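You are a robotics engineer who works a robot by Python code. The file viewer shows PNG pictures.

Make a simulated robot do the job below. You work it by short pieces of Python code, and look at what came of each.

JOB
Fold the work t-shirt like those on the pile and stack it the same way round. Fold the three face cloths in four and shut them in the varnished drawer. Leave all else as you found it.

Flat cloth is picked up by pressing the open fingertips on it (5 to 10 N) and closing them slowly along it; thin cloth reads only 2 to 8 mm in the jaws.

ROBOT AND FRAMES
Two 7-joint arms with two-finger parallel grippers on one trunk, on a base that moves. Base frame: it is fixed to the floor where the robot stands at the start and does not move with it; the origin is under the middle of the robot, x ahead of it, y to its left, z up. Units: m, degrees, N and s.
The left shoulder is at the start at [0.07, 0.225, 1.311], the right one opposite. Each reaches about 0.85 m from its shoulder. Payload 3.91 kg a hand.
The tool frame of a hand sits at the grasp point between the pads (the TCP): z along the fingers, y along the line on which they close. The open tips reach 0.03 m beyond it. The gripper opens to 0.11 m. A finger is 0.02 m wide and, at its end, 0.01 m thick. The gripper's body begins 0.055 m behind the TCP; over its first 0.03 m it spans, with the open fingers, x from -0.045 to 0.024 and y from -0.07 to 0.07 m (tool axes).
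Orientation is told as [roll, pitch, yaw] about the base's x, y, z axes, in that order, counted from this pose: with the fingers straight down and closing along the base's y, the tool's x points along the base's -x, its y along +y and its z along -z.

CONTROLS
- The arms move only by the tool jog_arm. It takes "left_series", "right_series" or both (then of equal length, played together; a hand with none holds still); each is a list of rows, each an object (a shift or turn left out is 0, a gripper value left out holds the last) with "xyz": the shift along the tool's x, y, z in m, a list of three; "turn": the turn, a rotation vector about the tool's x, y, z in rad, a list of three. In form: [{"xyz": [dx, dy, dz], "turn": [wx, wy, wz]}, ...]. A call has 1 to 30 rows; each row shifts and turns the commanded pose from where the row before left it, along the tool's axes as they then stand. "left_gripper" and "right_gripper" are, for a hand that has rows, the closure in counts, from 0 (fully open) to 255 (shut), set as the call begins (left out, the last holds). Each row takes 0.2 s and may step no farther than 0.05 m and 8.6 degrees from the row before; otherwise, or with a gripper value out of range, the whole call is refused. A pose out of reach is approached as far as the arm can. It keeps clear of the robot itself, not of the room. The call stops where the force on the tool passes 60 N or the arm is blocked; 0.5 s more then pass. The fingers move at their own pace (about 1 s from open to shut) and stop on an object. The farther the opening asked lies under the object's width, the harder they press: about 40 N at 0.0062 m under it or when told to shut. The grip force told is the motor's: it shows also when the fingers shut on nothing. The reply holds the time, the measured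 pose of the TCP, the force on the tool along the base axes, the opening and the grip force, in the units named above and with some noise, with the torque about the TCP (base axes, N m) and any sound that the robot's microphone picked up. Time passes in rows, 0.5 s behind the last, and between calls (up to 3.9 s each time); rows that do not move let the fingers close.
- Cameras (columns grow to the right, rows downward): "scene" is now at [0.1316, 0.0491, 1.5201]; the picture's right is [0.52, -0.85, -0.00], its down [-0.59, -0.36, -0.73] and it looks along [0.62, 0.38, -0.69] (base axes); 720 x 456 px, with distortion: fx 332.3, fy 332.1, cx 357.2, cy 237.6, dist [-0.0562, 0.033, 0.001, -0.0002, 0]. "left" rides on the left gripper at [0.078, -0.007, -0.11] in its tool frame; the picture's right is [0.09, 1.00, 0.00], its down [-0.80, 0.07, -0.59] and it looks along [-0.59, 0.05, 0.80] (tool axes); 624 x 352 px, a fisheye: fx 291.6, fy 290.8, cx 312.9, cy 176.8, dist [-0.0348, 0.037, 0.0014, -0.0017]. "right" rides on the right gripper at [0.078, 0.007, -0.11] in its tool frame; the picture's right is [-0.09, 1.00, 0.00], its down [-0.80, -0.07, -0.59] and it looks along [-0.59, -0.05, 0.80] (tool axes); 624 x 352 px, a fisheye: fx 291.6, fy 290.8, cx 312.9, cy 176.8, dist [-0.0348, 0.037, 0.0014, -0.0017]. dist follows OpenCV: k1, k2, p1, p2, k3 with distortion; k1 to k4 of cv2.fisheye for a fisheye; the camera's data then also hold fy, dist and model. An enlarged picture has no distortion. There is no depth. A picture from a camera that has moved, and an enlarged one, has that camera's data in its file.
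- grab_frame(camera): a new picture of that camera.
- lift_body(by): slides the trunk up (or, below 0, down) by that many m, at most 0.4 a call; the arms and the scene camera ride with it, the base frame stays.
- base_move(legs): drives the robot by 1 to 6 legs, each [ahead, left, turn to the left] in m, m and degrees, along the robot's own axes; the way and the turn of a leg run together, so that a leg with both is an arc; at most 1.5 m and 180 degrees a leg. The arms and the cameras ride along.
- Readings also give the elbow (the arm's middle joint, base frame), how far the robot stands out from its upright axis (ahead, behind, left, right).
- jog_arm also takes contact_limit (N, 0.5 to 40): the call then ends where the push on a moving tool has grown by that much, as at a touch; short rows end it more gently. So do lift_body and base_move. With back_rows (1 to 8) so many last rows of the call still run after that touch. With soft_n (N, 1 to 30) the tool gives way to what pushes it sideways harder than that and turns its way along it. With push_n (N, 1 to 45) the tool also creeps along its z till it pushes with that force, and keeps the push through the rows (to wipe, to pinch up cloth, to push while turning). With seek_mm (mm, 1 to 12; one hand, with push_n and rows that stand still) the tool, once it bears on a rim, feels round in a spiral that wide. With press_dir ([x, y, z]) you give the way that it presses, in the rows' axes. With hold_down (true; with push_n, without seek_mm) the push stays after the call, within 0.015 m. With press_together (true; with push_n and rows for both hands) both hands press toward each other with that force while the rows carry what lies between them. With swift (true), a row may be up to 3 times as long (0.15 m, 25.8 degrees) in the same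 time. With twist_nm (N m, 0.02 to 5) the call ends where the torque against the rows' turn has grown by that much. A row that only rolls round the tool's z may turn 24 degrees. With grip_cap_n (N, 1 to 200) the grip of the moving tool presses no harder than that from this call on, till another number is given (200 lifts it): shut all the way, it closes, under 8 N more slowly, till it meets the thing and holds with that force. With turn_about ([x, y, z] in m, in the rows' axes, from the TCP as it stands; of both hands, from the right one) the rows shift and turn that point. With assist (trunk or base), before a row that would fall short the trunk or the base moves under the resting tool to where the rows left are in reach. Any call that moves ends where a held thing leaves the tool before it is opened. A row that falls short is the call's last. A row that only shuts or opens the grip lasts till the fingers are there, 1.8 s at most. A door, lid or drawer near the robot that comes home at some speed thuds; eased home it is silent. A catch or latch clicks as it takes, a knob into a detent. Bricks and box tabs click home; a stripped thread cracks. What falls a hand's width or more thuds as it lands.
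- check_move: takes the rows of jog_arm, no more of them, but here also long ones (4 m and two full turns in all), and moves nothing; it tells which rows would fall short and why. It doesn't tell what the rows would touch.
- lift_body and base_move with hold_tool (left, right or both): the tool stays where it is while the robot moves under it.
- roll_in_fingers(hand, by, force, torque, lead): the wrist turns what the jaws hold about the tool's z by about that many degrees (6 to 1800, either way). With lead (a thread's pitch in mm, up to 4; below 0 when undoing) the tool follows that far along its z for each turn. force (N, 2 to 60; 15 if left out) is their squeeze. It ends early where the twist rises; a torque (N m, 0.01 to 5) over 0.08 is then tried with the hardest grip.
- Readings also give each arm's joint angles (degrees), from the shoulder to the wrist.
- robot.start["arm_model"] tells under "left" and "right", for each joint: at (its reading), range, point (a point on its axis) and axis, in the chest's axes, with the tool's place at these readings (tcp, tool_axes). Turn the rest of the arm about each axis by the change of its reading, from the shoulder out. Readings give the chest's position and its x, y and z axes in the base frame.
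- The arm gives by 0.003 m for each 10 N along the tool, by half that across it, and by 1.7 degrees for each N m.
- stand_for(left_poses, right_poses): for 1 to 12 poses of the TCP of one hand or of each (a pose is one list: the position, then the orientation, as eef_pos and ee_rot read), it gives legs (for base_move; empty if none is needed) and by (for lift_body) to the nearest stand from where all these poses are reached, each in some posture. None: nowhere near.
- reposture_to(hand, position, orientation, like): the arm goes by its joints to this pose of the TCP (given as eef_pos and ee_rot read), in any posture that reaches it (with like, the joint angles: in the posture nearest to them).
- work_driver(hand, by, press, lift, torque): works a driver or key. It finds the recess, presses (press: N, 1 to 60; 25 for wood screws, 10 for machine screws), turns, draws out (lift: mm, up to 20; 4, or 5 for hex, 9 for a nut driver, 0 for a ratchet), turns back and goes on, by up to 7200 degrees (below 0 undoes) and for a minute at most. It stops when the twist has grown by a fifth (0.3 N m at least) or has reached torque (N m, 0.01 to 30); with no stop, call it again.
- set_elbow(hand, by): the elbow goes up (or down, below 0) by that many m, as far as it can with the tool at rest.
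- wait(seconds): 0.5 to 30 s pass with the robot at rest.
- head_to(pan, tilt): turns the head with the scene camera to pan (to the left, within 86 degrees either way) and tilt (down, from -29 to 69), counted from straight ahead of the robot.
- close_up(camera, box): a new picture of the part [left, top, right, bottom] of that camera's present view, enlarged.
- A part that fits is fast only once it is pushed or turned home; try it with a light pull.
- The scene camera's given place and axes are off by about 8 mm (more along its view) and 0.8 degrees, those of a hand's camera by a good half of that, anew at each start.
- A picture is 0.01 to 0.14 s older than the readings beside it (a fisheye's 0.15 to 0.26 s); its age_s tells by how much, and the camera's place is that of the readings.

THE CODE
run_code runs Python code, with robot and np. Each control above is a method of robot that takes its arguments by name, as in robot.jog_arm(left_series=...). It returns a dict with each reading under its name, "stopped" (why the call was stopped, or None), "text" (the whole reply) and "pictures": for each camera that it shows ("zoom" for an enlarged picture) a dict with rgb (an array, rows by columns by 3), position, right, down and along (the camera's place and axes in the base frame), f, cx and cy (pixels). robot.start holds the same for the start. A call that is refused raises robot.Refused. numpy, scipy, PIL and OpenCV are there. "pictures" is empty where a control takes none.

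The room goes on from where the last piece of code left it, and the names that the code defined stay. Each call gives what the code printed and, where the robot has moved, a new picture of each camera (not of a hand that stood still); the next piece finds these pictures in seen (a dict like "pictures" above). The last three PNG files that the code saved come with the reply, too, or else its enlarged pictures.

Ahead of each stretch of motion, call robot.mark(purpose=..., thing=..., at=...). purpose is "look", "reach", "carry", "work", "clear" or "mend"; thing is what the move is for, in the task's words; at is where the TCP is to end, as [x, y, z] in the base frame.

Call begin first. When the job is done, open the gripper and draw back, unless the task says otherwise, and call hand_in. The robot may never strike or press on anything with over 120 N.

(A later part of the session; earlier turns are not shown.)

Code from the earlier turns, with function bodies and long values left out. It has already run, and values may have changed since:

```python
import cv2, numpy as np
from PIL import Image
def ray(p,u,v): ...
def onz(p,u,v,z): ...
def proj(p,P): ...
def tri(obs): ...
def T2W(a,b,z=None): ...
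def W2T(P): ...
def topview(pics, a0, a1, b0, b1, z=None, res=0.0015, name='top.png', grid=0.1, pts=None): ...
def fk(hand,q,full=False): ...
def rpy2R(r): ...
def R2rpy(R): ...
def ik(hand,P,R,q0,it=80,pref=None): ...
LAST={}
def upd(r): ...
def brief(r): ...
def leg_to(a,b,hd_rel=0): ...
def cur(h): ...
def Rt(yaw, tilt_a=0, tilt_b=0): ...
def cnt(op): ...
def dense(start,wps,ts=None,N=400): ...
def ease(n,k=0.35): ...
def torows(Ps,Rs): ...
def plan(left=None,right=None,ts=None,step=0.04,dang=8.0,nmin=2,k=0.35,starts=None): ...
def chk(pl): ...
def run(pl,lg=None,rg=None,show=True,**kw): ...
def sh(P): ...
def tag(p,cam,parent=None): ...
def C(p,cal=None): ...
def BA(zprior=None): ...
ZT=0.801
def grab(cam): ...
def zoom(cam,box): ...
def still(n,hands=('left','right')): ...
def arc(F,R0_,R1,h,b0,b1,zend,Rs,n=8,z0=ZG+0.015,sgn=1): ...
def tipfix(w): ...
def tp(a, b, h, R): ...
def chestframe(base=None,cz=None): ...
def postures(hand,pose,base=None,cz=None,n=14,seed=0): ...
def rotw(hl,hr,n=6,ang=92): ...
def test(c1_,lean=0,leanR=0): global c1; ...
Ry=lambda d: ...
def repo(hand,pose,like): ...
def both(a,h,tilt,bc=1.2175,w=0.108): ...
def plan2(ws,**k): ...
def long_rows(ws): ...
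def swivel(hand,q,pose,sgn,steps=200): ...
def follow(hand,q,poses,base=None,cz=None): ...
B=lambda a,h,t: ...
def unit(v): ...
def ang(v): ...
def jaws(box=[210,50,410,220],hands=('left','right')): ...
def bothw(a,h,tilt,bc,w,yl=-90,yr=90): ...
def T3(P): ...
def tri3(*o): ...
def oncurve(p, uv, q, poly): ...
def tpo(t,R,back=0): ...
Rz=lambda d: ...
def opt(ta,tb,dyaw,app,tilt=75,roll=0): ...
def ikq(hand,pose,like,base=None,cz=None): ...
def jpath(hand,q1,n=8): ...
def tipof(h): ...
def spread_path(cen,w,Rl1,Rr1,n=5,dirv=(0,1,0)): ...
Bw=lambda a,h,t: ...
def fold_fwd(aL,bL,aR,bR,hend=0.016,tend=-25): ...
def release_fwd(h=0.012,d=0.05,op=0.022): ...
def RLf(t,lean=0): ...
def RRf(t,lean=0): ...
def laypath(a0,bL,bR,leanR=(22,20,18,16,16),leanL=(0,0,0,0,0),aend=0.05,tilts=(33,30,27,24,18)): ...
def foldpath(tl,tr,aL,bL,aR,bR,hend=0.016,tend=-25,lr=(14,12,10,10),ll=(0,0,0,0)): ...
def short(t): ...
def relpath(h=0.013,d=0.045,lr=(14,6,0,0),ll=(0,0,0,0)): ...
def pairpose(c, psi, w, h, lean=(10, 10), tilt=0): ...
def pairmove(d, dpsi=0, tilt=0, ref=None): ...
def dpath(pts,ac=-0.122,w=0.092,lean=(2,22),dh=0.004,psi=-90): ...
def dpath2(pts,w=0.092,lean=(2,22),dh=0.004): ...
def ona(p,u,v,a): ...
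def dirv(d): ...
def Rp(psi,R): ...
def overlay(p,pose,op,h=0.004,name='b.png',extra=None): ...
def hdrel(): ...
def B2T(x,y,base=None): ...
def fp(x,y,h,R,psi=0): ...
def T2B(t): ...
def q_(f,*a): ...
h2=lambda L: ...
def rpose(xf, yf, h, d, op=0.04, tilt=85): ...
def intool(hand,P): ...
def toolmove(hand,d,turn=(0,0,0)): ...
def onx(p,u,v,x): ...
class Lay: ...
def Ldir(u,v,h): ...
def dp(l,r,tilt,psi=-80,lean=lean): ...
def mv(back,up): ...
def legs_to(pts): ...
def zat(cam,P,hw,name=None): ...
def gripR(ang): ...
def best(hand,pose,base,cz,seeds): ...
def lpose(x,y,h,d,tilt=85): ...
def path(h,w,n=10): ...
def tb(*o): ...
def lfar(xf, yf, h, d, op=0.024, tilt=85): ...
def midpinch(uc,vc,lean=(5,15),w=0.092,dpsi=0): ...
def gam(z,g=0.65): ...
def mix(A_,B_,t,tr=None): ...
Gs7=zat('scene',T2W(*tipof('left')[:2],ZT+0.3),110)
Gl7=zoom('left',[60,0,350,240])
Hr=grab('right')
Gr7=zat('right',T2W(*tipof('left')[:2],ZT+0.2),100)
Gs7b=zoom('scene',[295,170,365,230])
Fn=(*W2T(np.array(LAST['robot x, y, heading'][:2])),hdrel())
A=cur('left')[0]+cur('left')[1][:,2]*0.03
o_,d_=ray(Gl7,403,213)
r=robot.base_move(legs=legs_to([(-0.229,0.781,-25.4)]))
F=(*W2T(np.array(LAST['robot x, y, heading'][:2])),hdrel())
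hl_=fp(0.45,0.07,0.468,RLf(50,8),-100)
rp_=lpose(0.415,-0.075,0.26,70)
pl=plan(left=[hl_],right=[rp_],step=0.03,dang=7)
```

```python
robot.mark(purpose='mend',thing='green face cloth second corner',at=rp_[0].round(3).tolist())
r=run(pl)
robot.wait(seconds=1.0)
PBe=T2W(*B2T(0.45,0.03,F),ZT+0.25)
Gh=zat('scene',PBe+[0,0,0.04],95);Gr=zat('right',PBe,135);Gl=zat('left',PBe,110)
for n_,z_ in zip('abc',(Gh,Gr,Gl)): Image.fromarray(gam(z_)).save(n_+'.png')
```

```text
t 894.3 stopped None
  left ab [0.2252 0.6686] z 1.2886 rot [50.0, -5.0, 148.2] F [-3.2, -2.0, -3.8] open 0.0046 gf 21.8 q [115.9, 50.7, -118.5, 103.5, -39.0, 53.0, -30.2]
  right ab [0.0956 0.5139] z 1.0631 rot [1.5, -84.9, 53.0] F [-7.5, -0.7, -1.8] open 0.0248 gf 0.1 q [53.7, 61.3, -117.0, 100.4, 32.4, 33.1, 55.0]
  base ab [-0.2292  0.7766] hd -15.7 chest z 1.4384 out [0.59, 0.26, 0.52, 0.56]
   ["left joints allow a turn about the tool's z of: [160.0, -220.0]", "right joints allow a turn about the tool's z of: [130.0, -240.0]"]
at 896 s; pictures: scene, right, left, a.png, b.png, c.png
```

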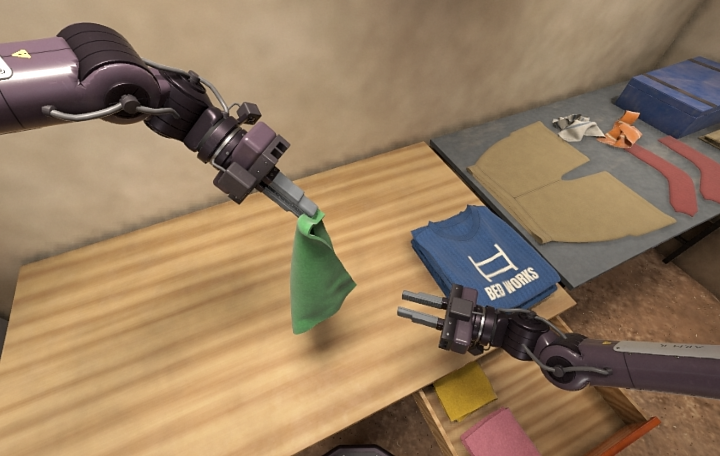

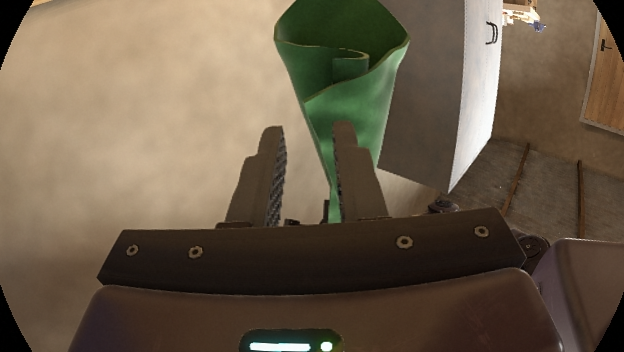

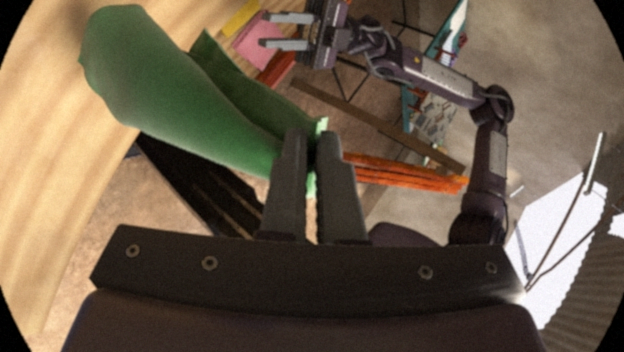

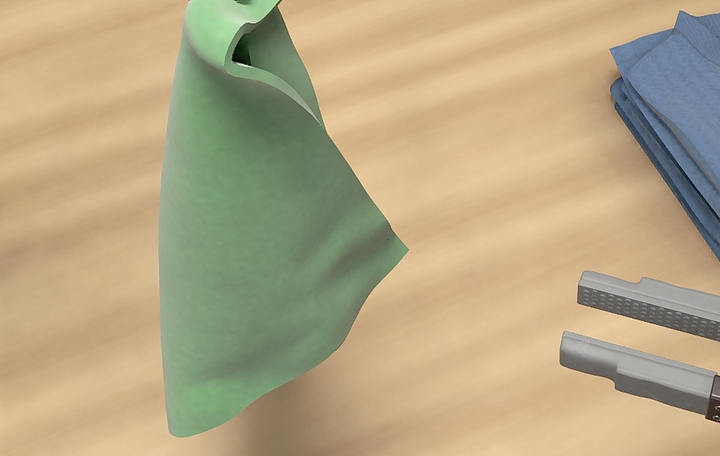

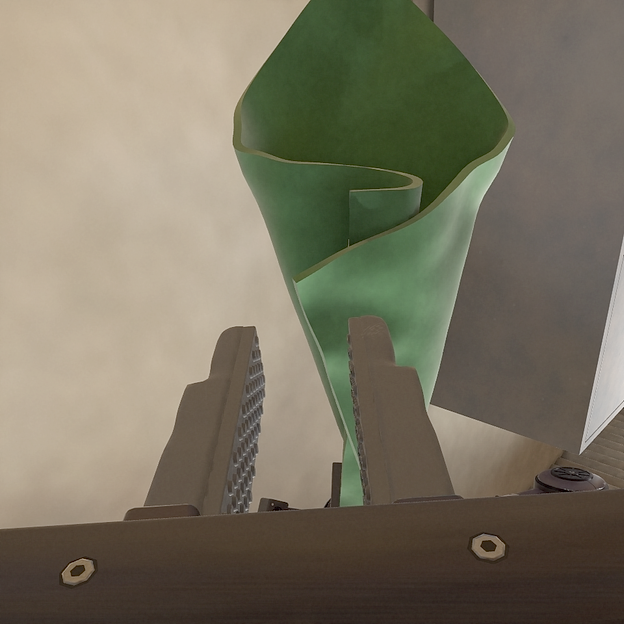

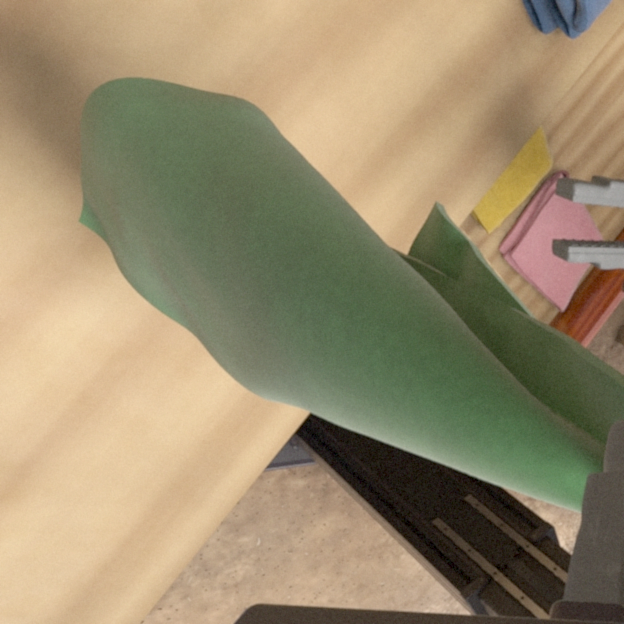

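```python
def tbr(*o):
    P,e=tri(list(o));print('  B',T2B(T3(P)).round(4),'tool',intool('right',P),'err',np.round(e,4));return P
PB=tbr((Gh,409,250),(Gr,296,280),(Gl,438,202))
up_=[(409,250),(385,217),(355,172),(325,130),(300,100),(265,76)]
for uv in[(303,305),(315,345),(328,385),(342,430)]:
    P_=oncurve(Gr,uv,Gh,up_);print('edge',T2B(T3(P_)).round(4))
bt_=[(409,250),(375,288),(357,320),(340,350),(300,377),(255,400),(215,430)]
for uv in[(320,265),(350,246),(385,232),(420,213),(470,168)]:
    P_=oncurve(Gr,uv,Gh,bt_);print('bottom',T2B(T3(P_)).round(4))
tbr((Gr,350,190),(Gl,398,252))
```

```text
B [0.4519 0.0079 0.2634] tool [-0.012  -0.0067  0.0898] err [0.0018 0.0005 0.002 ]
   [0.1837 0.597  0.276 ] err 0.0001
edge [0.4502 0.0092 0.276 ]
   [0.1856 0.6041 0.299 ] err 0.0
edge [0.4489 0.0165 0.299 ]
   [0.1862 0.6115 0.3247] err 0.0001
edge [0.4464 0.0234 0.3247]
   [0.1881 0.6215 0.3588] err 0.0
edge [0.444  0.0333 0.3588]
   [0.1796 0.6061 0.2594] err 0.0001
bottom [0.4427 0.0157 0.2594]
   [0.1736 0.6202 0.2536] err 0.0
bottom [0.4313 0.0261 0.2536]
   [0.1641 0.6336 0.2495] err 0.0
bottom [0.4171 0.0343 0.2495]
   [0.1561 0.6489 0.2437] err 0.0002
bottom [0.4034 0.0448 0.2437]
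   [0.1562 0.6905 0.2307] err 0.0
bottom [0.3861 0.0827 0.2307]
  B [0.427  0.0276 0.2312] tool [0.0193 0.0234 0.1027] err [0.0035 0.0035]
at 896 s; pictures: none, as the robot has not moved
```

```python
hl_=fp(0.41,0.06,0.468,RLf(50,8),-112)
Bn=np.array([0.399,-0.001])
rp_=lpose(*(Bn-0.025*dirv(112)+0.002*dirv(202)),0.288,112,tilt=76)
rg_=(rp_[0]+rp_[1][:,2]*0.05,rp_[1])
pl=plan(left=[hl_],right=[rp_],step=0.02,dang=5);chk(pl)
print(follow('left',LAST['left_joint angles'],path('left',[hl_])))
print(follow('right',LAST['right_joint angles'],path('right',[rp_,rg_])))
```

```text
12 rows: every row is in reach
(array([ 117.6375,   46.1827, -120.9319,  103.9989,  -40.5584,   59.2976,
        -37.8757]), np.float64(2.0206364052201326e-16), np.float64(2.742861233751522e-15))
(array([  76.8168,   38.0476, -124.0852,   88.2022,    2.8986,   53.8114,
         51.6206]), np.float64(1.504716382203053e-16), np.float64(1.472447298089877e-14))
at 896 s; pictures: scene
```

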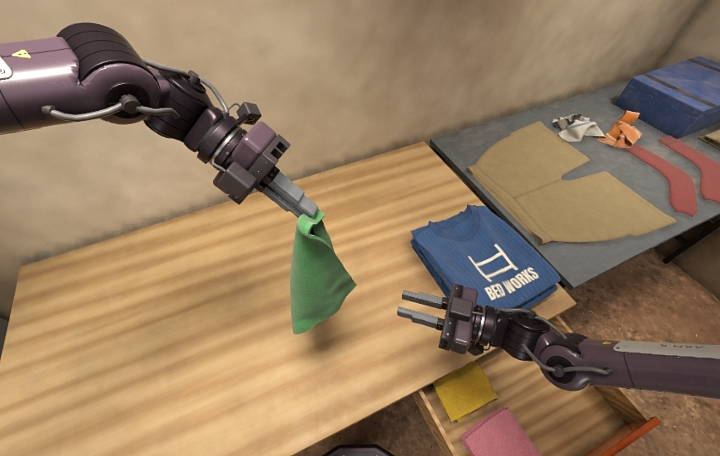

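```python
r=run(pl)
PBe=T2W(*B2T(*Bn,F),ZT+0.265)
Gh=zat('scene',PBe+[0,0,0.015],55);Gr=zoom('right',[200,0,430,230])
for n_,z_ in zip('ab',(Gh,Gr)): Image.fromarray(gam(z_)).save(n_+'.png')
```

```text
t 898.6 stopped None
  left ab [0.188  0.6727] z 1.2876 rot [50.5, -5.1, 136.0] F [-2.2, -1.5, -1.8] open 0.0046 gf 21.9 q [118.9, 46.3, -122.2, 105.1, -38.7, 59.3, -36.5]
  right ab [0.1285 0.5554] z 1.0972 rot [0.1, -75.9, 96.0] F [-4.6, -0.4, -4.2] open 0.0248 gf 0.0 q [80.8, 43.0, -126.6, 88.2, 2.8, 59.4, 51.4]
  base ab [-0.2292  0.7766] hd -15.7 chest z 1.4377 out [0.57, 0.26, 0.51, 0.5]
   ["left joints allow a turn about the tool's z of: [150.0, -230.0]", "right joints allow a turn about the tool's z of: [170.0, -240.0]"]
at 899 s; pictures: scene, right, left, a.png, b.png
```

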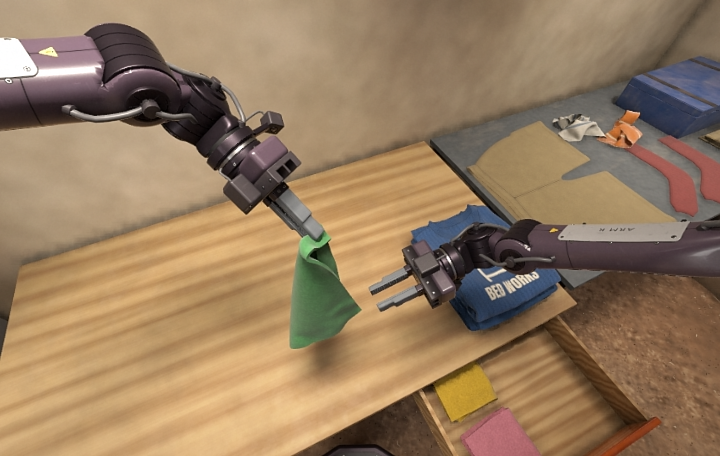

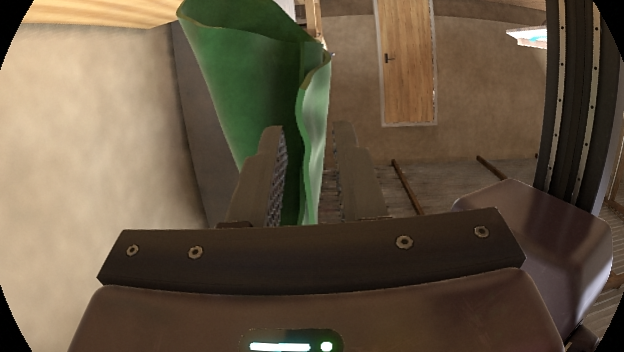

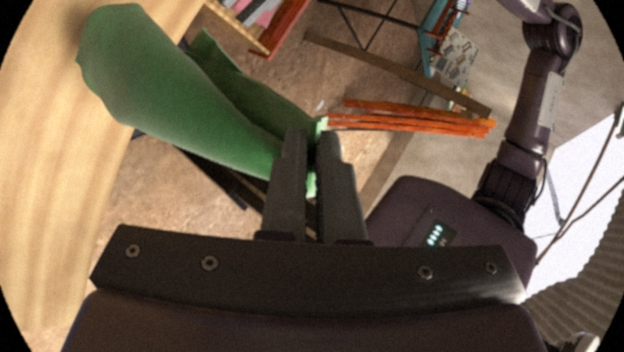

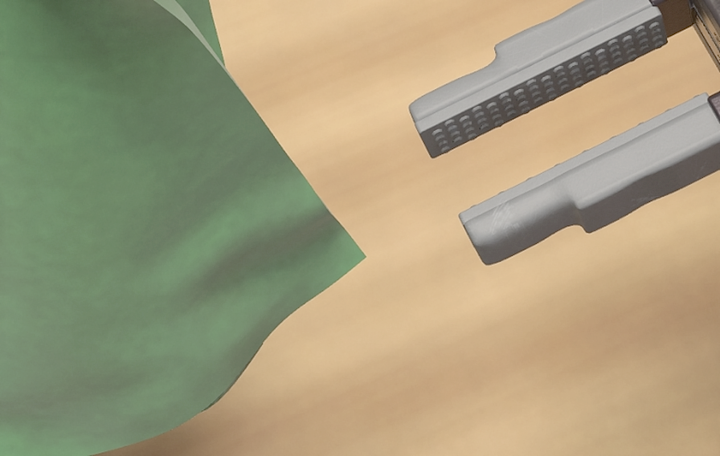

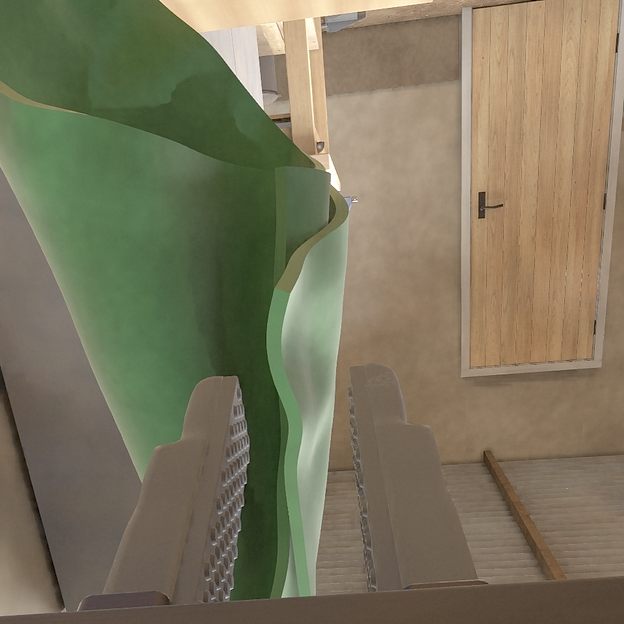

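```python
PB=tbr((Gh,366,257),(Gr,283,290))
up_=[(366,257),(330,210),(290,155),(250,100),(225,68),(190,20)]
for uv in[(275,340),(292,415),(291,480)]:
    P_=oncurve(Gr,uv,Gh,up_);print('edge',intool('right',P_))
bt_=[(366,257),(330,285),(285,318),(265,340),(240,378),(205,410)]
for uv in[(295,262),(315,238),(338,215)]:
    P_=oncurve(Gr,uv,Gh,bt_);print('bottom',intool('right',P_))
Gl=zoom('left',[170,10,270,110]);Image.fromarray(gam(Gl)).save('a.png')
o_,d_=ray(Gr,280,168)
for t_ in(0.19,0.21,0.23,0.25): print(t_,intool('right',o_+d_*t_),proj(Gl,o_+d_*t_).round())
```

```text
B [ 0.3999 -0.0024  0.2619] tool [ 0.0205 -0.0021  0.029 ] err [0.0009 0.0009]
   [0.1384 0.6128 0.2761] err 0.0001
edge [ 0.0054 -0.007   0.031 ]
   [0.1363 0.619  0.2998] err 0.0
edge [-0.0191 -0.0046  0.0311]
   [0.1395 0.626  0.3237] err 0.0001
edge [-0.044  -0.0075  0.0322]
   [0.1312 0.6194 0.2561] err 0.0
bottom [0.0232 0.0004 0.0419]
   [0.1264 0.6415 0.2507] err 0.0
bottom [0.0232 0.0064 0.0644]
   [0.1193 0.6575 0.2447] err 0.0
bottom [0.0252 0.0143 0.0811]
0.19 [ 0.0463 -0.0013  0.0477] [[149. 158.]]
0.21 [ 0.043  -0.0023  0.0674] [[ 96. 233.]]
0.23 [ 0.0397 -0.0032  0.0871] [[ 43. 308.]]
0.25 [ 0.0364 -0.0042  0.1068] [[ -9. 382.]]
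at 899 s; pictures: a.png
```

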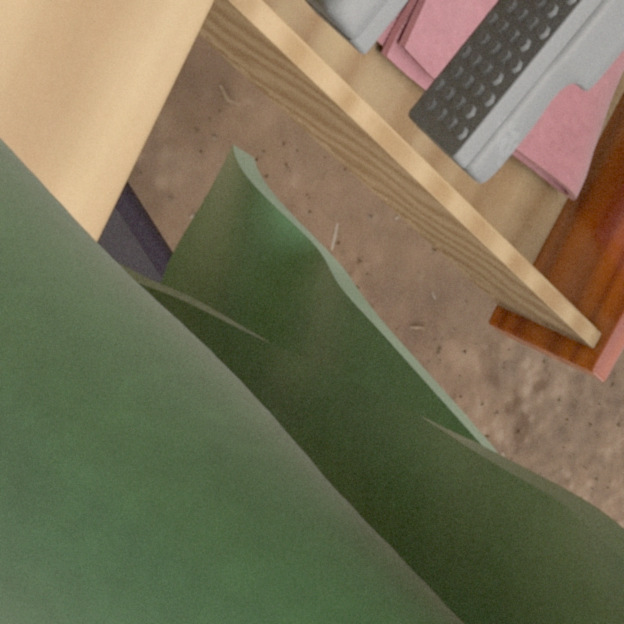

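```python
g=toolmove('right',(0.002,-0.003,0.05))
robot.mark(purpose='mend',thing='green face cloth second corner',at=g[0].round(3).tolist())
r=run(plan(right=[g],step=0.014),show=False)
r=run(still(4,('right',)),rg=255,grip_cap_n=25)
Gh=zat('scene',PBe+[0,0,0.015],55);Gr=zoom('right',[200,0,430,230])
for n_,z_ in zip('ab',(Gh,Gr)): Image.fromarray(gam(z_)).save(n_+'.png')
Y=Lay(0.47,-0.04,15);print(vars(Y),np.linalg.norm(tipof('left')-tipof('right')))
```

```text
t 903.4 stopped None
  left ab [0.1883 0.673 ] z 1.2875 rot [50.5, -5.2, 136.0] F [-2.0, -1.4, -2.0] open 0.0046 gf 21.8 q [118.9, 46.3, -122.2, 105.1, -38.7, 59.3, -36.5]
  right ab [0.1336 0.6026] z 1.0825 rot [-0.1, -75.9, 96.1] F [-3.9, 1.0, -3.8] open 0.003 gf 24.5 q [77.0, 38.5, -124.1, 88.6, 2.8, 53.5, 51.3]
  base ab [-0.2292  0.7766] hd -15.7 chest z 1.4377 out [0.57, 0.26, 0.51, 0.48]
   ["right joints allow a turn about the tool's z of: [170.0, -240.0]"]
{'o': array([0.1812, 0.544 ]), 'psi': np.float64(-9.68)} 0.19830988095305552
at 903 s; pictures: scene, right, a.png, b.png
```

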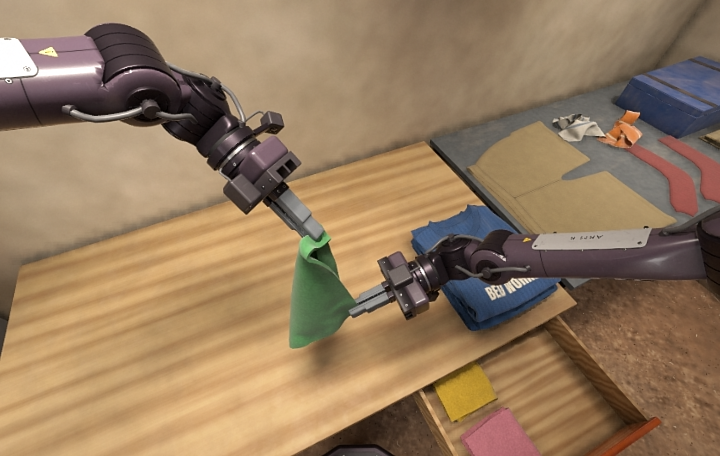

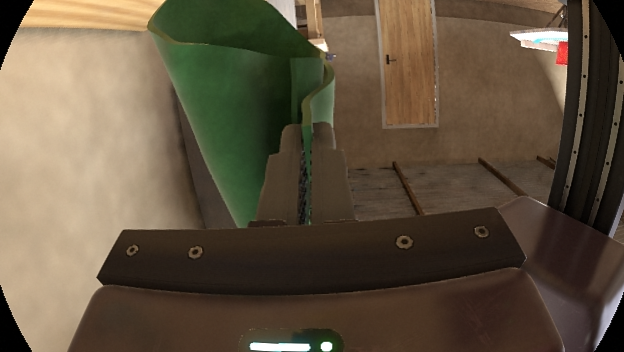

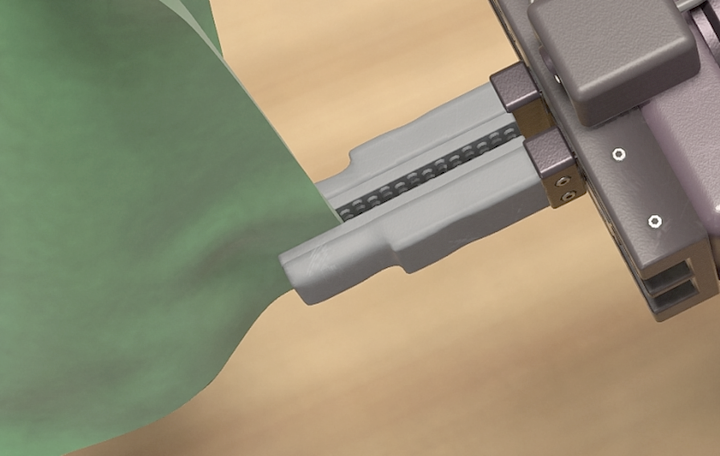

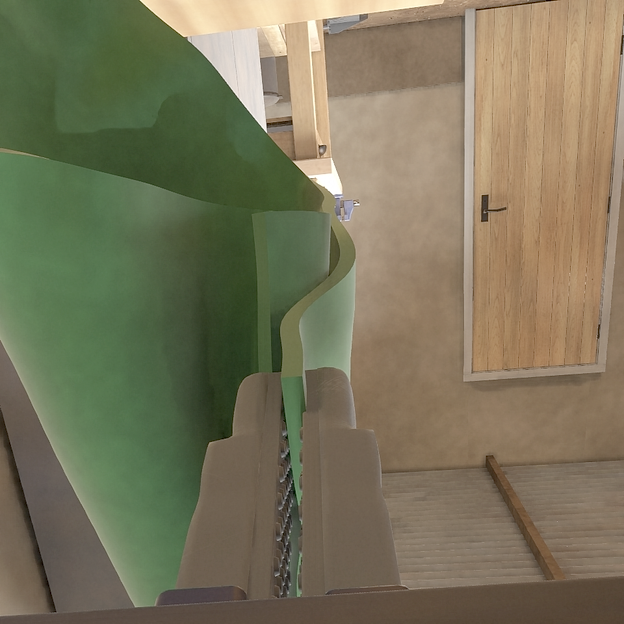

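```python
cen=np.r_[Y.pt(0.11,0),0.425]
ws=spread_path(cen,0.233,Rp(Y.psi,RLf(42)),Rp(Y.psi,RRf(42)),dirv=(*dirv(Y.psi+90),0))
pl=plan2(ws,step=0.03,dang=7)
t_=robot.check_move(**pl)['text'];print(len(pl['left_series']),t_)
print(follow('left',LAST['left_joint angles'],[w[0] for w in ws]));print(follow('right',LAST['right_joint angles'],[w[1] for w in ws]))
if 'every row' in t_:
    robot.mark(purpose='work',thing='green face cloth',at=((ws[-1][0][0]+ws[-1][1][0])/2).round(3).tolist())
    r=run(pl)
    Gh=zat('scene',T2W(*cen[:2],ZT+0.3),130);Image.fromarray(gam(Gh)).save('a.png')
    jaws()
```

```text
26 every row is in reach
(array([ 114.9697,   20.4872, -112.3182,  112.4307,  -80.1527,  -23.9917,
        106.1227]), np.float64(1.1527756336890508e-16), np.float64(3.6340948093964535e-14))
(array([ 127.002 ,   37.0405, -133.8793,  111.8661,  -37.2201,  -14.9549,
         54.6607]), np.float64(2.1677797545656835e-16), np.float64(3.650188488379683e-14))
t 909.7 stopped None
  left ab [0.2888 0.6432] z 1.2487 rot [42.1, 0.0, -90.8] F [2.4, -1.7, -2.1] open 0.0046 gf 22.2 q [120.3, 18.0, -117.5, 114.1, -75.8, -21.0, 108.9]
  right ab [0.251  0.4137] z 1.248 rot [-41.9, -0.3, 89.4] F [-2.4, 2.1, 1.9] open 0.003 gf 24.6 q [118.5, 43.1, -122.2, 111.9, -44.5, -18.2, 49.5]
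  base ab [-0.2292  0.7766] hd -15.7 chest z 1.4385 out [0.62, 0.26, 0.37, 0.5]
   ["left joints allow a turn about the tool's z of: [290.0, -60.0]", "right joints allow a turn about the tool's z of: [130.0, -230.0]"]
at 911 s; pictures: scene, right, left, a.png, b.png
```

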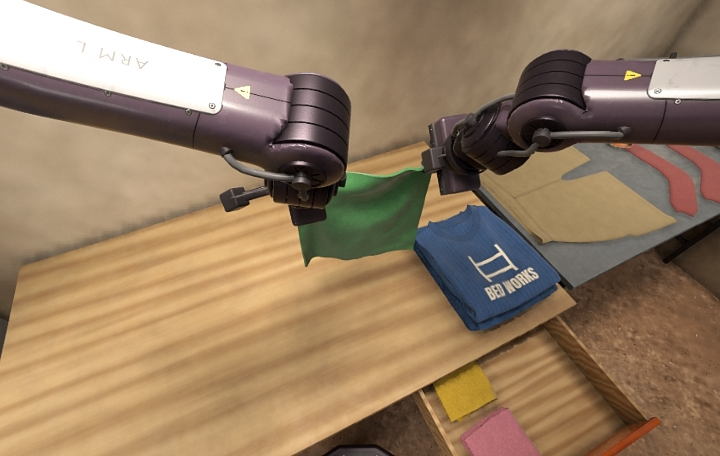

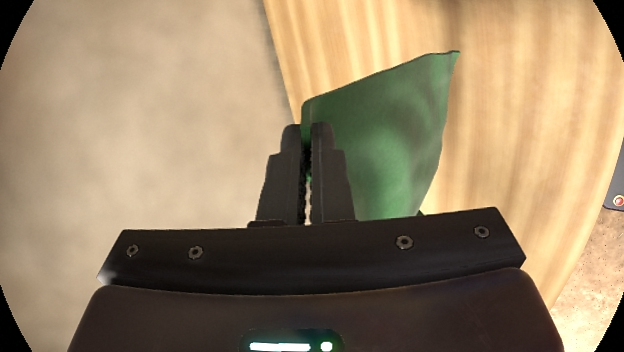

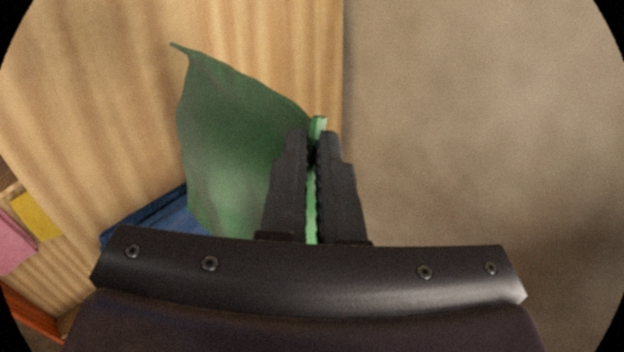

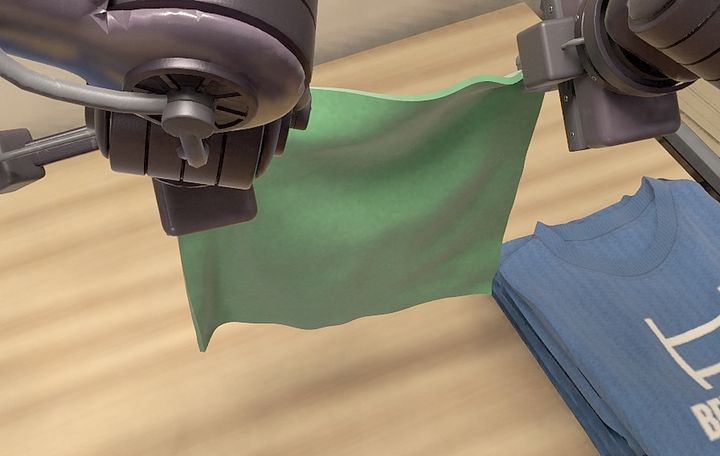

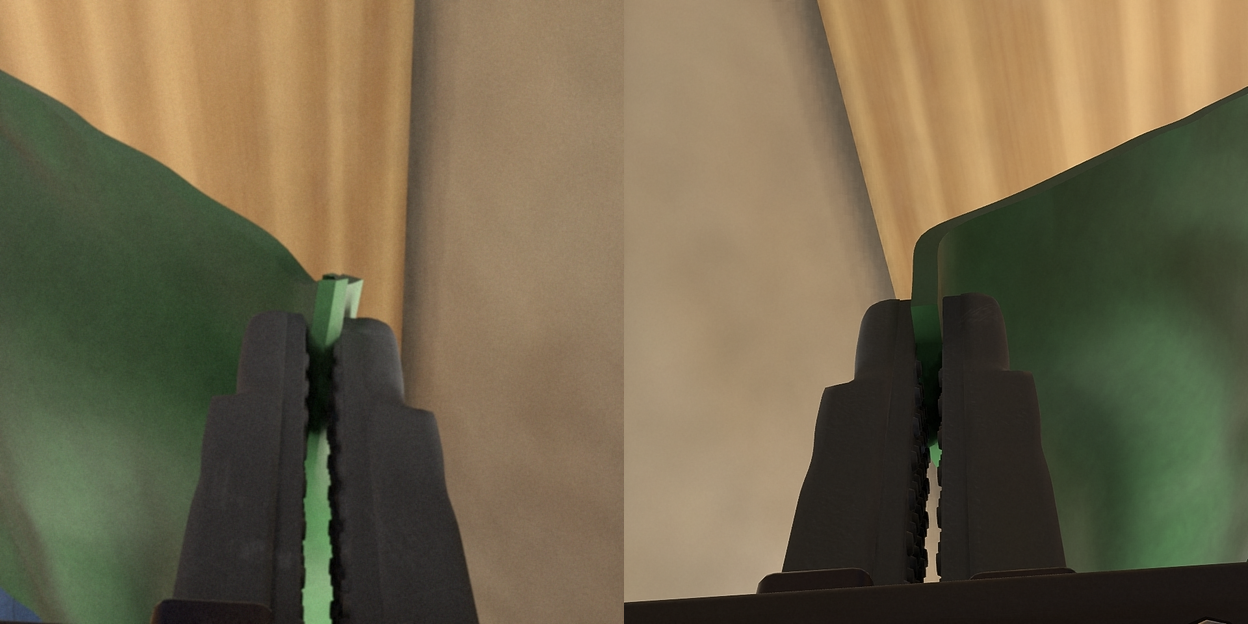

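```python
Gl=zoom('left',[140,10,260,130]);Gr=zoom('right',[380,20,500,140]);Gh2=zoom('scene',[285,225,345,275])
Image.fromarray(np.hstack([gam(Gl),gam(Gr)])).save('a.png');Image.fromarray(gam(Gh2)).save('b.png')
```

```text
at 911 s; pictures: a.png, b.png
```

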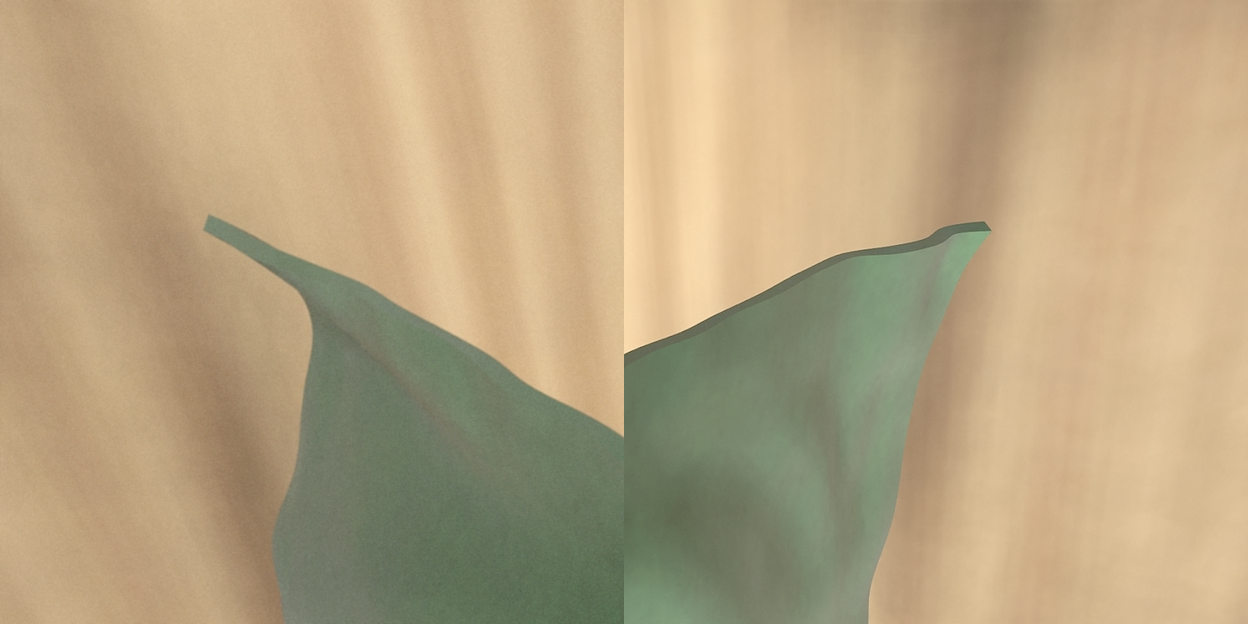

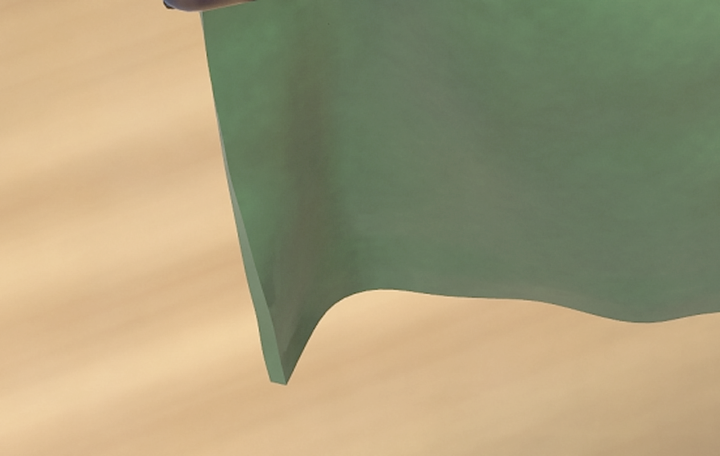

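```python
def ty(*o):
    P,e=tri(list(o));print('  uv',Y.uv(T3(P)).round(4),'err',np.round(e,4));return P
ty((Gl,206,222),(Gh2,279,383))
hem=[(204,231),(255,262),(298,290),(313,325),(305,400),(297,470),(273,540),(282,620)]
for uv in[(305,345),(328,308),(380,290),(450,296),(530,300),(640,322)]:
    P_=oncurve(Gh2,uv,Gl,hem);print(Y.uv(T3(P_)).round(4))
ty((Gr,988-624,227),(Gh,492,294))
print(Y.uv(tipof('left')),Y.uv(tipof('right')))
```

```text
uv [0.1022 0.1373 0.2018] err [0.0002 0.0002]
   [0.3106 0.6532 0.2048] err 0.0001
[0.1093 0.1294 0.2048]
   [0.3192 0.6441 0.2039] err 0.0001
[0.1192 0.1219 0.2039]
   [0.3212 0.6299 0.2002] err 0.0001
[0.1236 0.1082 0.2002]
   [0.315  0.6137 0.1958] err 0.0
[0.1202 0.0912 0.1958]
   [0.3064 0.5955 0.1943] err 0.0
[0.1148 0.0718 0.1943]
   [0.2916 0.5718 0.189 ] err 0.0
[0.1042 0.0459 0.189 ]
  uv [ 0.1016 -0.1225  0.1775] err [0.004 0.004]
[0.1096 0.1159 0.4254] [ 0.1108 -0.1166  0.4247]
at 911 s; pictures: none, as the robot has not moved
```

```python
lay=Y.lay(w=0.118,duL=0.008,dhL=-0.018)
robot.mark(purpose='work',thing='green face cloth',at=((lay[-1][0][0]+lay[-1][1][0])/2).round(3).tolist())
upd(robot.lift_body(by=-0.135))
pl=plan2(lay,step=0.025)
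t_=robot.check_move(**pl)['text'];print(len(pl['left_series']),t_)
if 'every row' in t_:
    r=run(pl)
    Hl=grab('left');Hr=grab('right')
    Zfl=zoom('left',[290,20,530,240]);Zfr=zoom('right',[100,20,340,240])
    Image.fromarray(np.hstack([gam(Zfl),gam(Zfr)])).save('a.png')
```

```text
19 every row is in reach
t 918.1 stopped None
  left ab [0.067  0.6823] z 0.9162 rot [15.8, 0.1, -90.5] F [2.2, -1.1, -1.8] open 0.0043 gf 21.7 q [96.8, 1.9, -123.3, 121.8, -68.9, -22.7, 133.1]
  right ab [0.0205 0.4509] z 0.9339 rot [-16.1, 0.2, 89.4] F [0.4, 1.9, 1.0] open 0.003 gf 24.7 q [96.8, 58.9, -125.0, 132.0, -54.5, -29.3, 49.2]
  base ab [-0.2292  0.7766] hd -15.7 chest z 1.3002 out [0.44, 0.26, 0.3, 0.55]
   ["left joints allow a turn about the tool's z of: [180.0, -40.0]", "right joints allow a turn about the tool's z of: [120.0, -220.0]"]
at 918 s; pictures: scene, right, left, a.png
```

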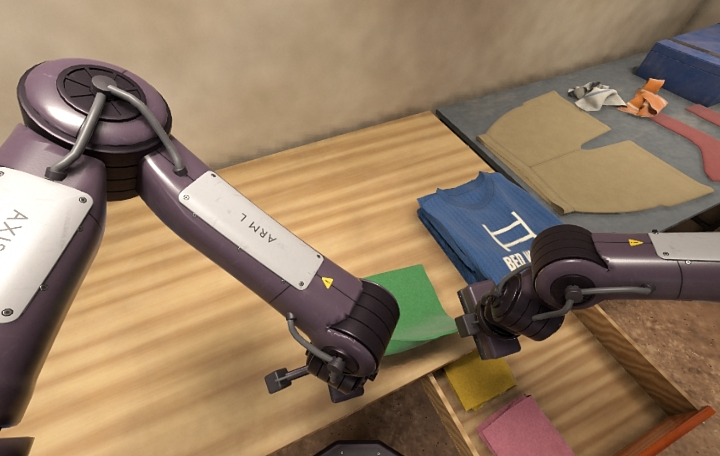

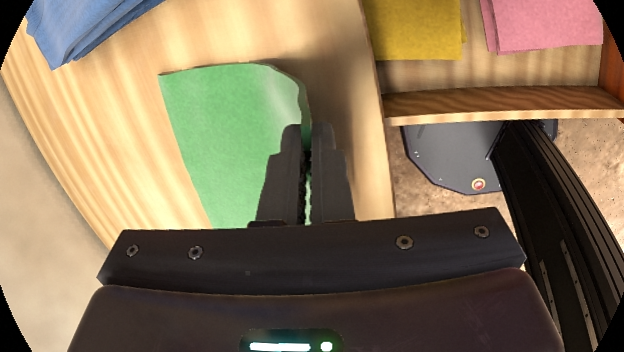

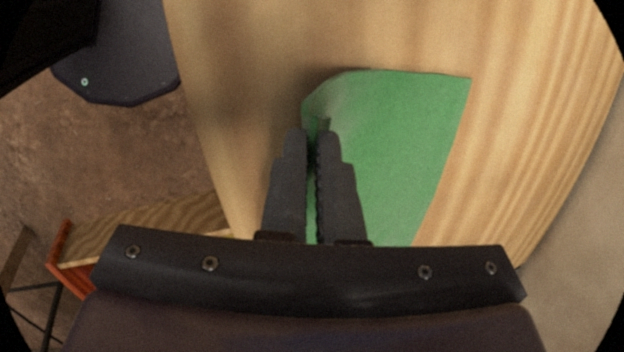

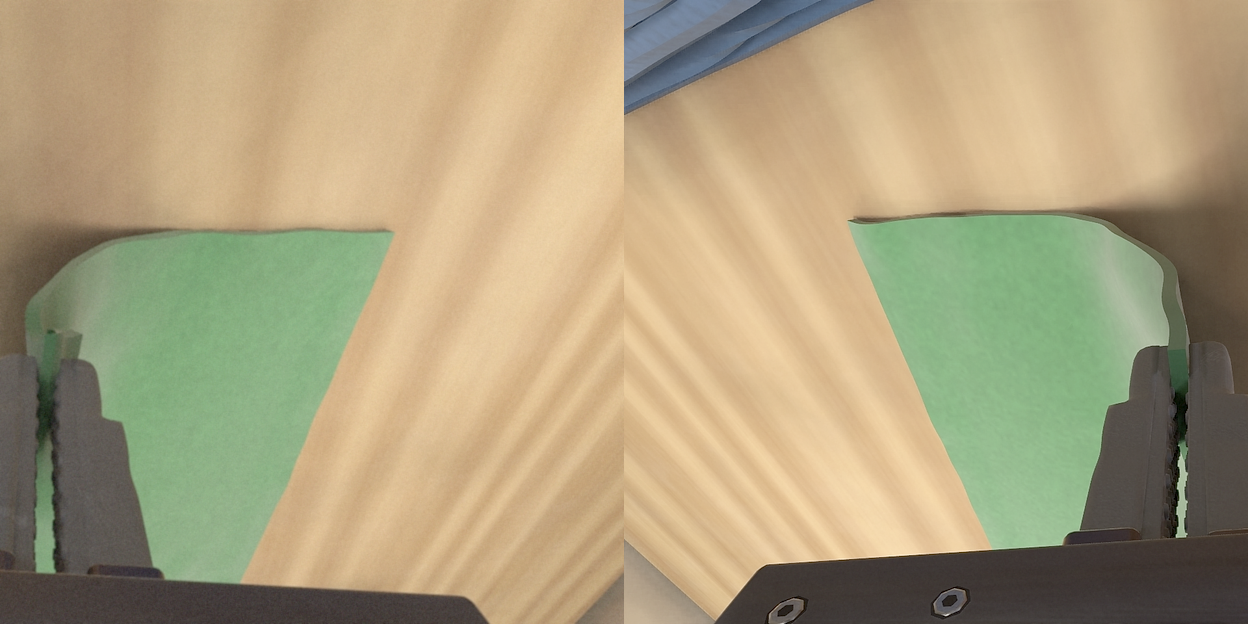

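```python
for nm,p_,uv in[('L',Zfl,(393,233)),('Lside',Zfl,(190,232)),('R',Zfr,(848-624,221)),('Rside',Zfr,(1040-624,215))]:
    print(nm,Y.uv(T3(onz(p_,*uv,ZT+0.004))).round(4))
print(Y.uv(tipof('left')),Y.uv(tipof('right')))
# held corners: on the jaws' middle plane
def onjaw(h,p_,u,v):
    o_,d_=ray(p_,u,v);P_,R_=cur(h);n_=R_[:,1];return o_,d_
for h,p_,uv in[('left',Zfl,(50,330)),('left',Zfl,(72,333)),('right',Zfr,(1178-624,349))]:
    o_,d_=ray(p_,*uv);print(h,[intool(h,o_+d_*t_) for t_ in(0.13,0.14,0.15)])
```

```text
L [0.0683 0.1369 0.004 ]
Lside [-0.0412  0.1353  0.004 ]
R [ 0.0749 -0.1383  0.004 ]
Rside [-0.0371 -0.1392  0.004 ]
[-0.1276  0.1172  0.0863] [-0.1344 -0.1188  0.1041]
left [array([ 0.0218, -0.0003, -0.0169]), array([ 0.0177,  0.0002, -0.0078]), array([0.0136, 0.0007, 0.0013])]
left [array([ 0.0217,  0.0049, -0.0173]), array([ 0.0176,  0.0058, -0.0083]), array([0.0135, 0.0067, 0.0008])]
right [array([ 0.0199,  0.0004, -0.0241]), array([ 0.0155, -0.0002, -0.0151]), array([ 0.0111, -0.0008, -0.0062])]
at 918 s; pictures: none, as the robot has not moved
```

```python
l0=Y.uv(tipof('left'));r0=Y.uv(tipof('right'))
wf=Y.fold(l0,r0,(0.029,0.118),(0.049,-0.119),hl=0.028,hr=0.02,tl=-22,tr=-17)
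pl=plan2(wf,step=0.025)
t_=robot.check_move(**pl)['text'];print(len(pl['left_series']),t_)
if 'every row' in t_:
    robot.mark(purpose='work',thing='green face cloth',at=((wf[-1][0][0]+wf[-1][1][0])/2).round(3).tolist())
    r=run(pl)
    Zs9=zat('scene',T2W(*Y.pt(0,0),ZT+0.02),120);Image.fromarray(gam(Zs9)).save('a.png')
    Zfl=zoom('left',[130,20,430,220]);Zfr=zoom('right',[190,20,490,220])
    Image.fromarray(np.hstack([gam(Zfl),gam(Zfr)])).save('b.png')
```

```text
13 every row is in reach
t 921.6 stopped None
  left ab [0.2414 0.654 ] z 0.8574 rot [-21.8, -0.3, -90.7] F [-0.5, -1.5, 1.4] open 0.0043 gf 21.0 q [86.1, 8.8, -127.5, 63.3, -59.7, 33.3, 72.3]
  right ab [0.2217 0.4172] z 0.8489 rot [16.8, 0.2, 89.1] F [-0.4, 1.2, -2.5] open 0.003 gf 24.2 q [77.7, -6.5, -140.4, 25.2, -70.6, 43.2, 23.3]
  base ab [-0.2292  0.7766] hd -15.7 chest z 1.3027 out [0.67, 0.26, 0.34, 0.29]
   ["left joints allow a turn about the tool's z of: [260.0, -110.0]", "right joints allow a turn about the tool's z of: [150.0, -200.0]"]
at 922 s; pictures: scene, right, left, a.png, b.png
```

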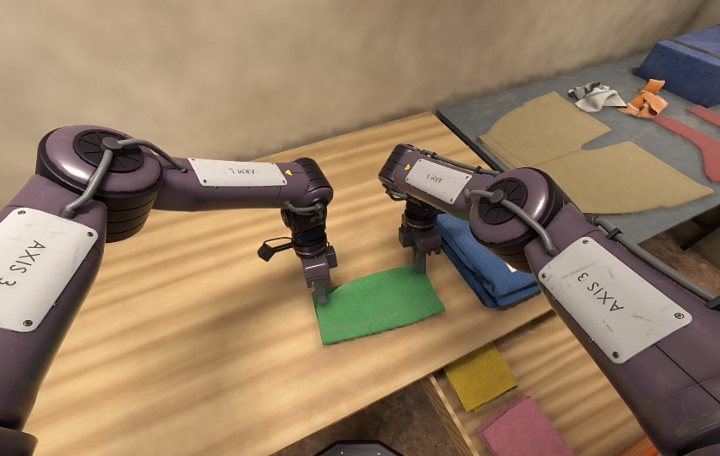

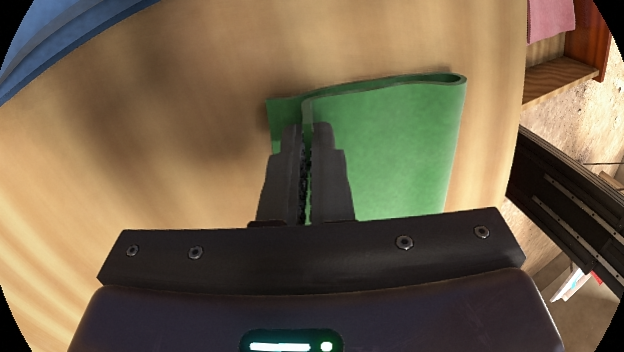

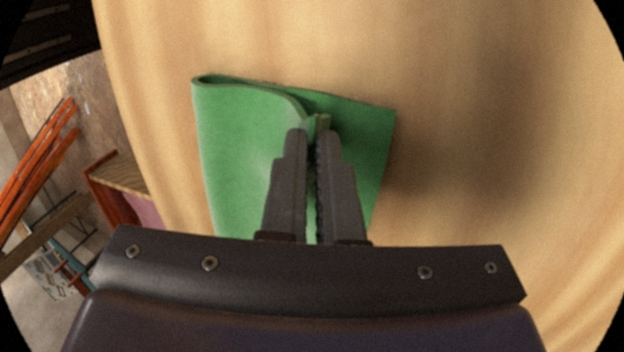

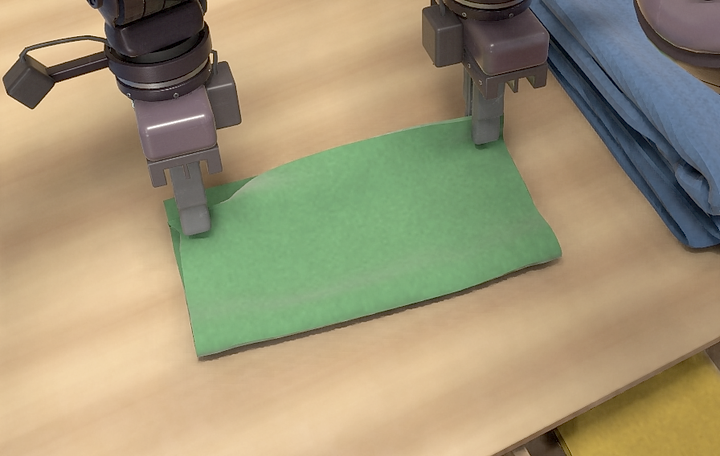

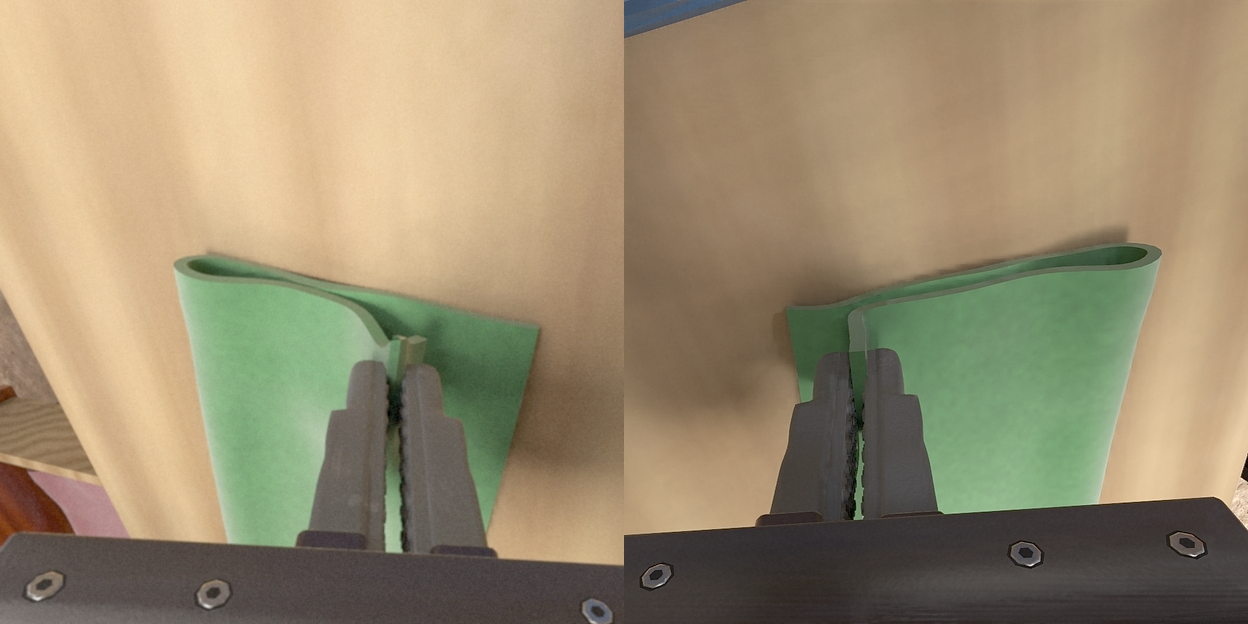

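```python
print('lower L',Y.uv(T3(onz(Zfl,539,328,ZT+0.004))),'lower R',Y.uv(T3(onz(Zfr,786-624,308,ZT+0.006))))
print('fold L',Y.uv(T3(onz(Zfl,174,265,ZT+0.01))),'fold R',Y.uv(T3(onz(Zfr,1162-624,252,ZT+0.01))))
print('scene',[Y.uv(T3(onz(Zs9,*uv,ZT+0.008))).round(3) for uv in[(199,359),(561,257),(163,201),(300,160),(380,137),(465,117)]])
print(Y.uv(tipof('left')),Y.uv(tipof('right')))
```

```text
lower L [0.069  0.1366 0.004 ] lower R [ 0.0717 -0.1411  0.006 ]
fold L [-0.0711  0.1308  0.01  ] fold R [-0.0685 -0.1356  0.01  ]
scene [array([-0.061,  0.138,  0.008]), array([-0.057, -0.14 ,  0.008]), array([0.068, 0.14 , 0.008]), array([0.075, 0.027, 0.008]), array([ 0.078, -0.042,  0.008]), array([ 0.078, -0.115,  0.008])]
[0.0298 0.1185 0.0285] [ 0.0526 -0.1182  0.0192]
at 922 s; pictures: none, as the robot has not moved
```

```python
wb=(Y.L(0.048,0.119,0.08,-15),Y.R(0.062,-0.118,0.075,-12))
robot.mark(purpose='clear',thing='green face cloth',at=((wb[0][0]+wb[1][0])/2).round(3).tolist())
pl=plan2([wb],step=0.018);st=still(3);pl={k:st[k]+pl[k] for k in pl}
r=run(pl,lg=cnt(0.045),rg=cnt(0.045))
Zs10=zat('scene',T2W(*Y.pt(0,0),ZT+0.02),120);Image.fromarray(gam(Zs10)).save('a.png')
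Zfl=zoom('left',[150,20,430,220]);Zfr=zoom('right',[190,20,470,220])
Image.fromarray(np.hstack([gam(Zfl),gam(Zfr)])).save('b.png')
```

```text
t 924.8 stopped None
  left ab [0.2563 0.6514] z 0.9094 rot [-15.3, 0.3, -90.8] F [1.0, -1.4, 0.1] open 0.0442 gf 0.0 q [93.5, 13.2, -124.0, 73.3, -62.6, 26.9, 76.1]
  right ab [0.2251 0.4139] z 0.9066 rot [12.4, -0.3, 89.3] F [0.5, 1.7, -1.4] open 0.0449 gf 0.0 q [89.2, 7.0, -125.8, 49.6, -71.9, 28.2, 28.9]
  base ab [-0.2292  0.7766] hd -15.7 chest z 1.3018 out [0.66, 0.26, 0.36, 0.33]
   ["left joints allow a turn about the tool's z of: [260.0, -110.0]", "right joints allow a turn about the tool's z of: [150.0, -210.0]"]
at 925 s; pictures: scene, right, left, a.png, b.png
```

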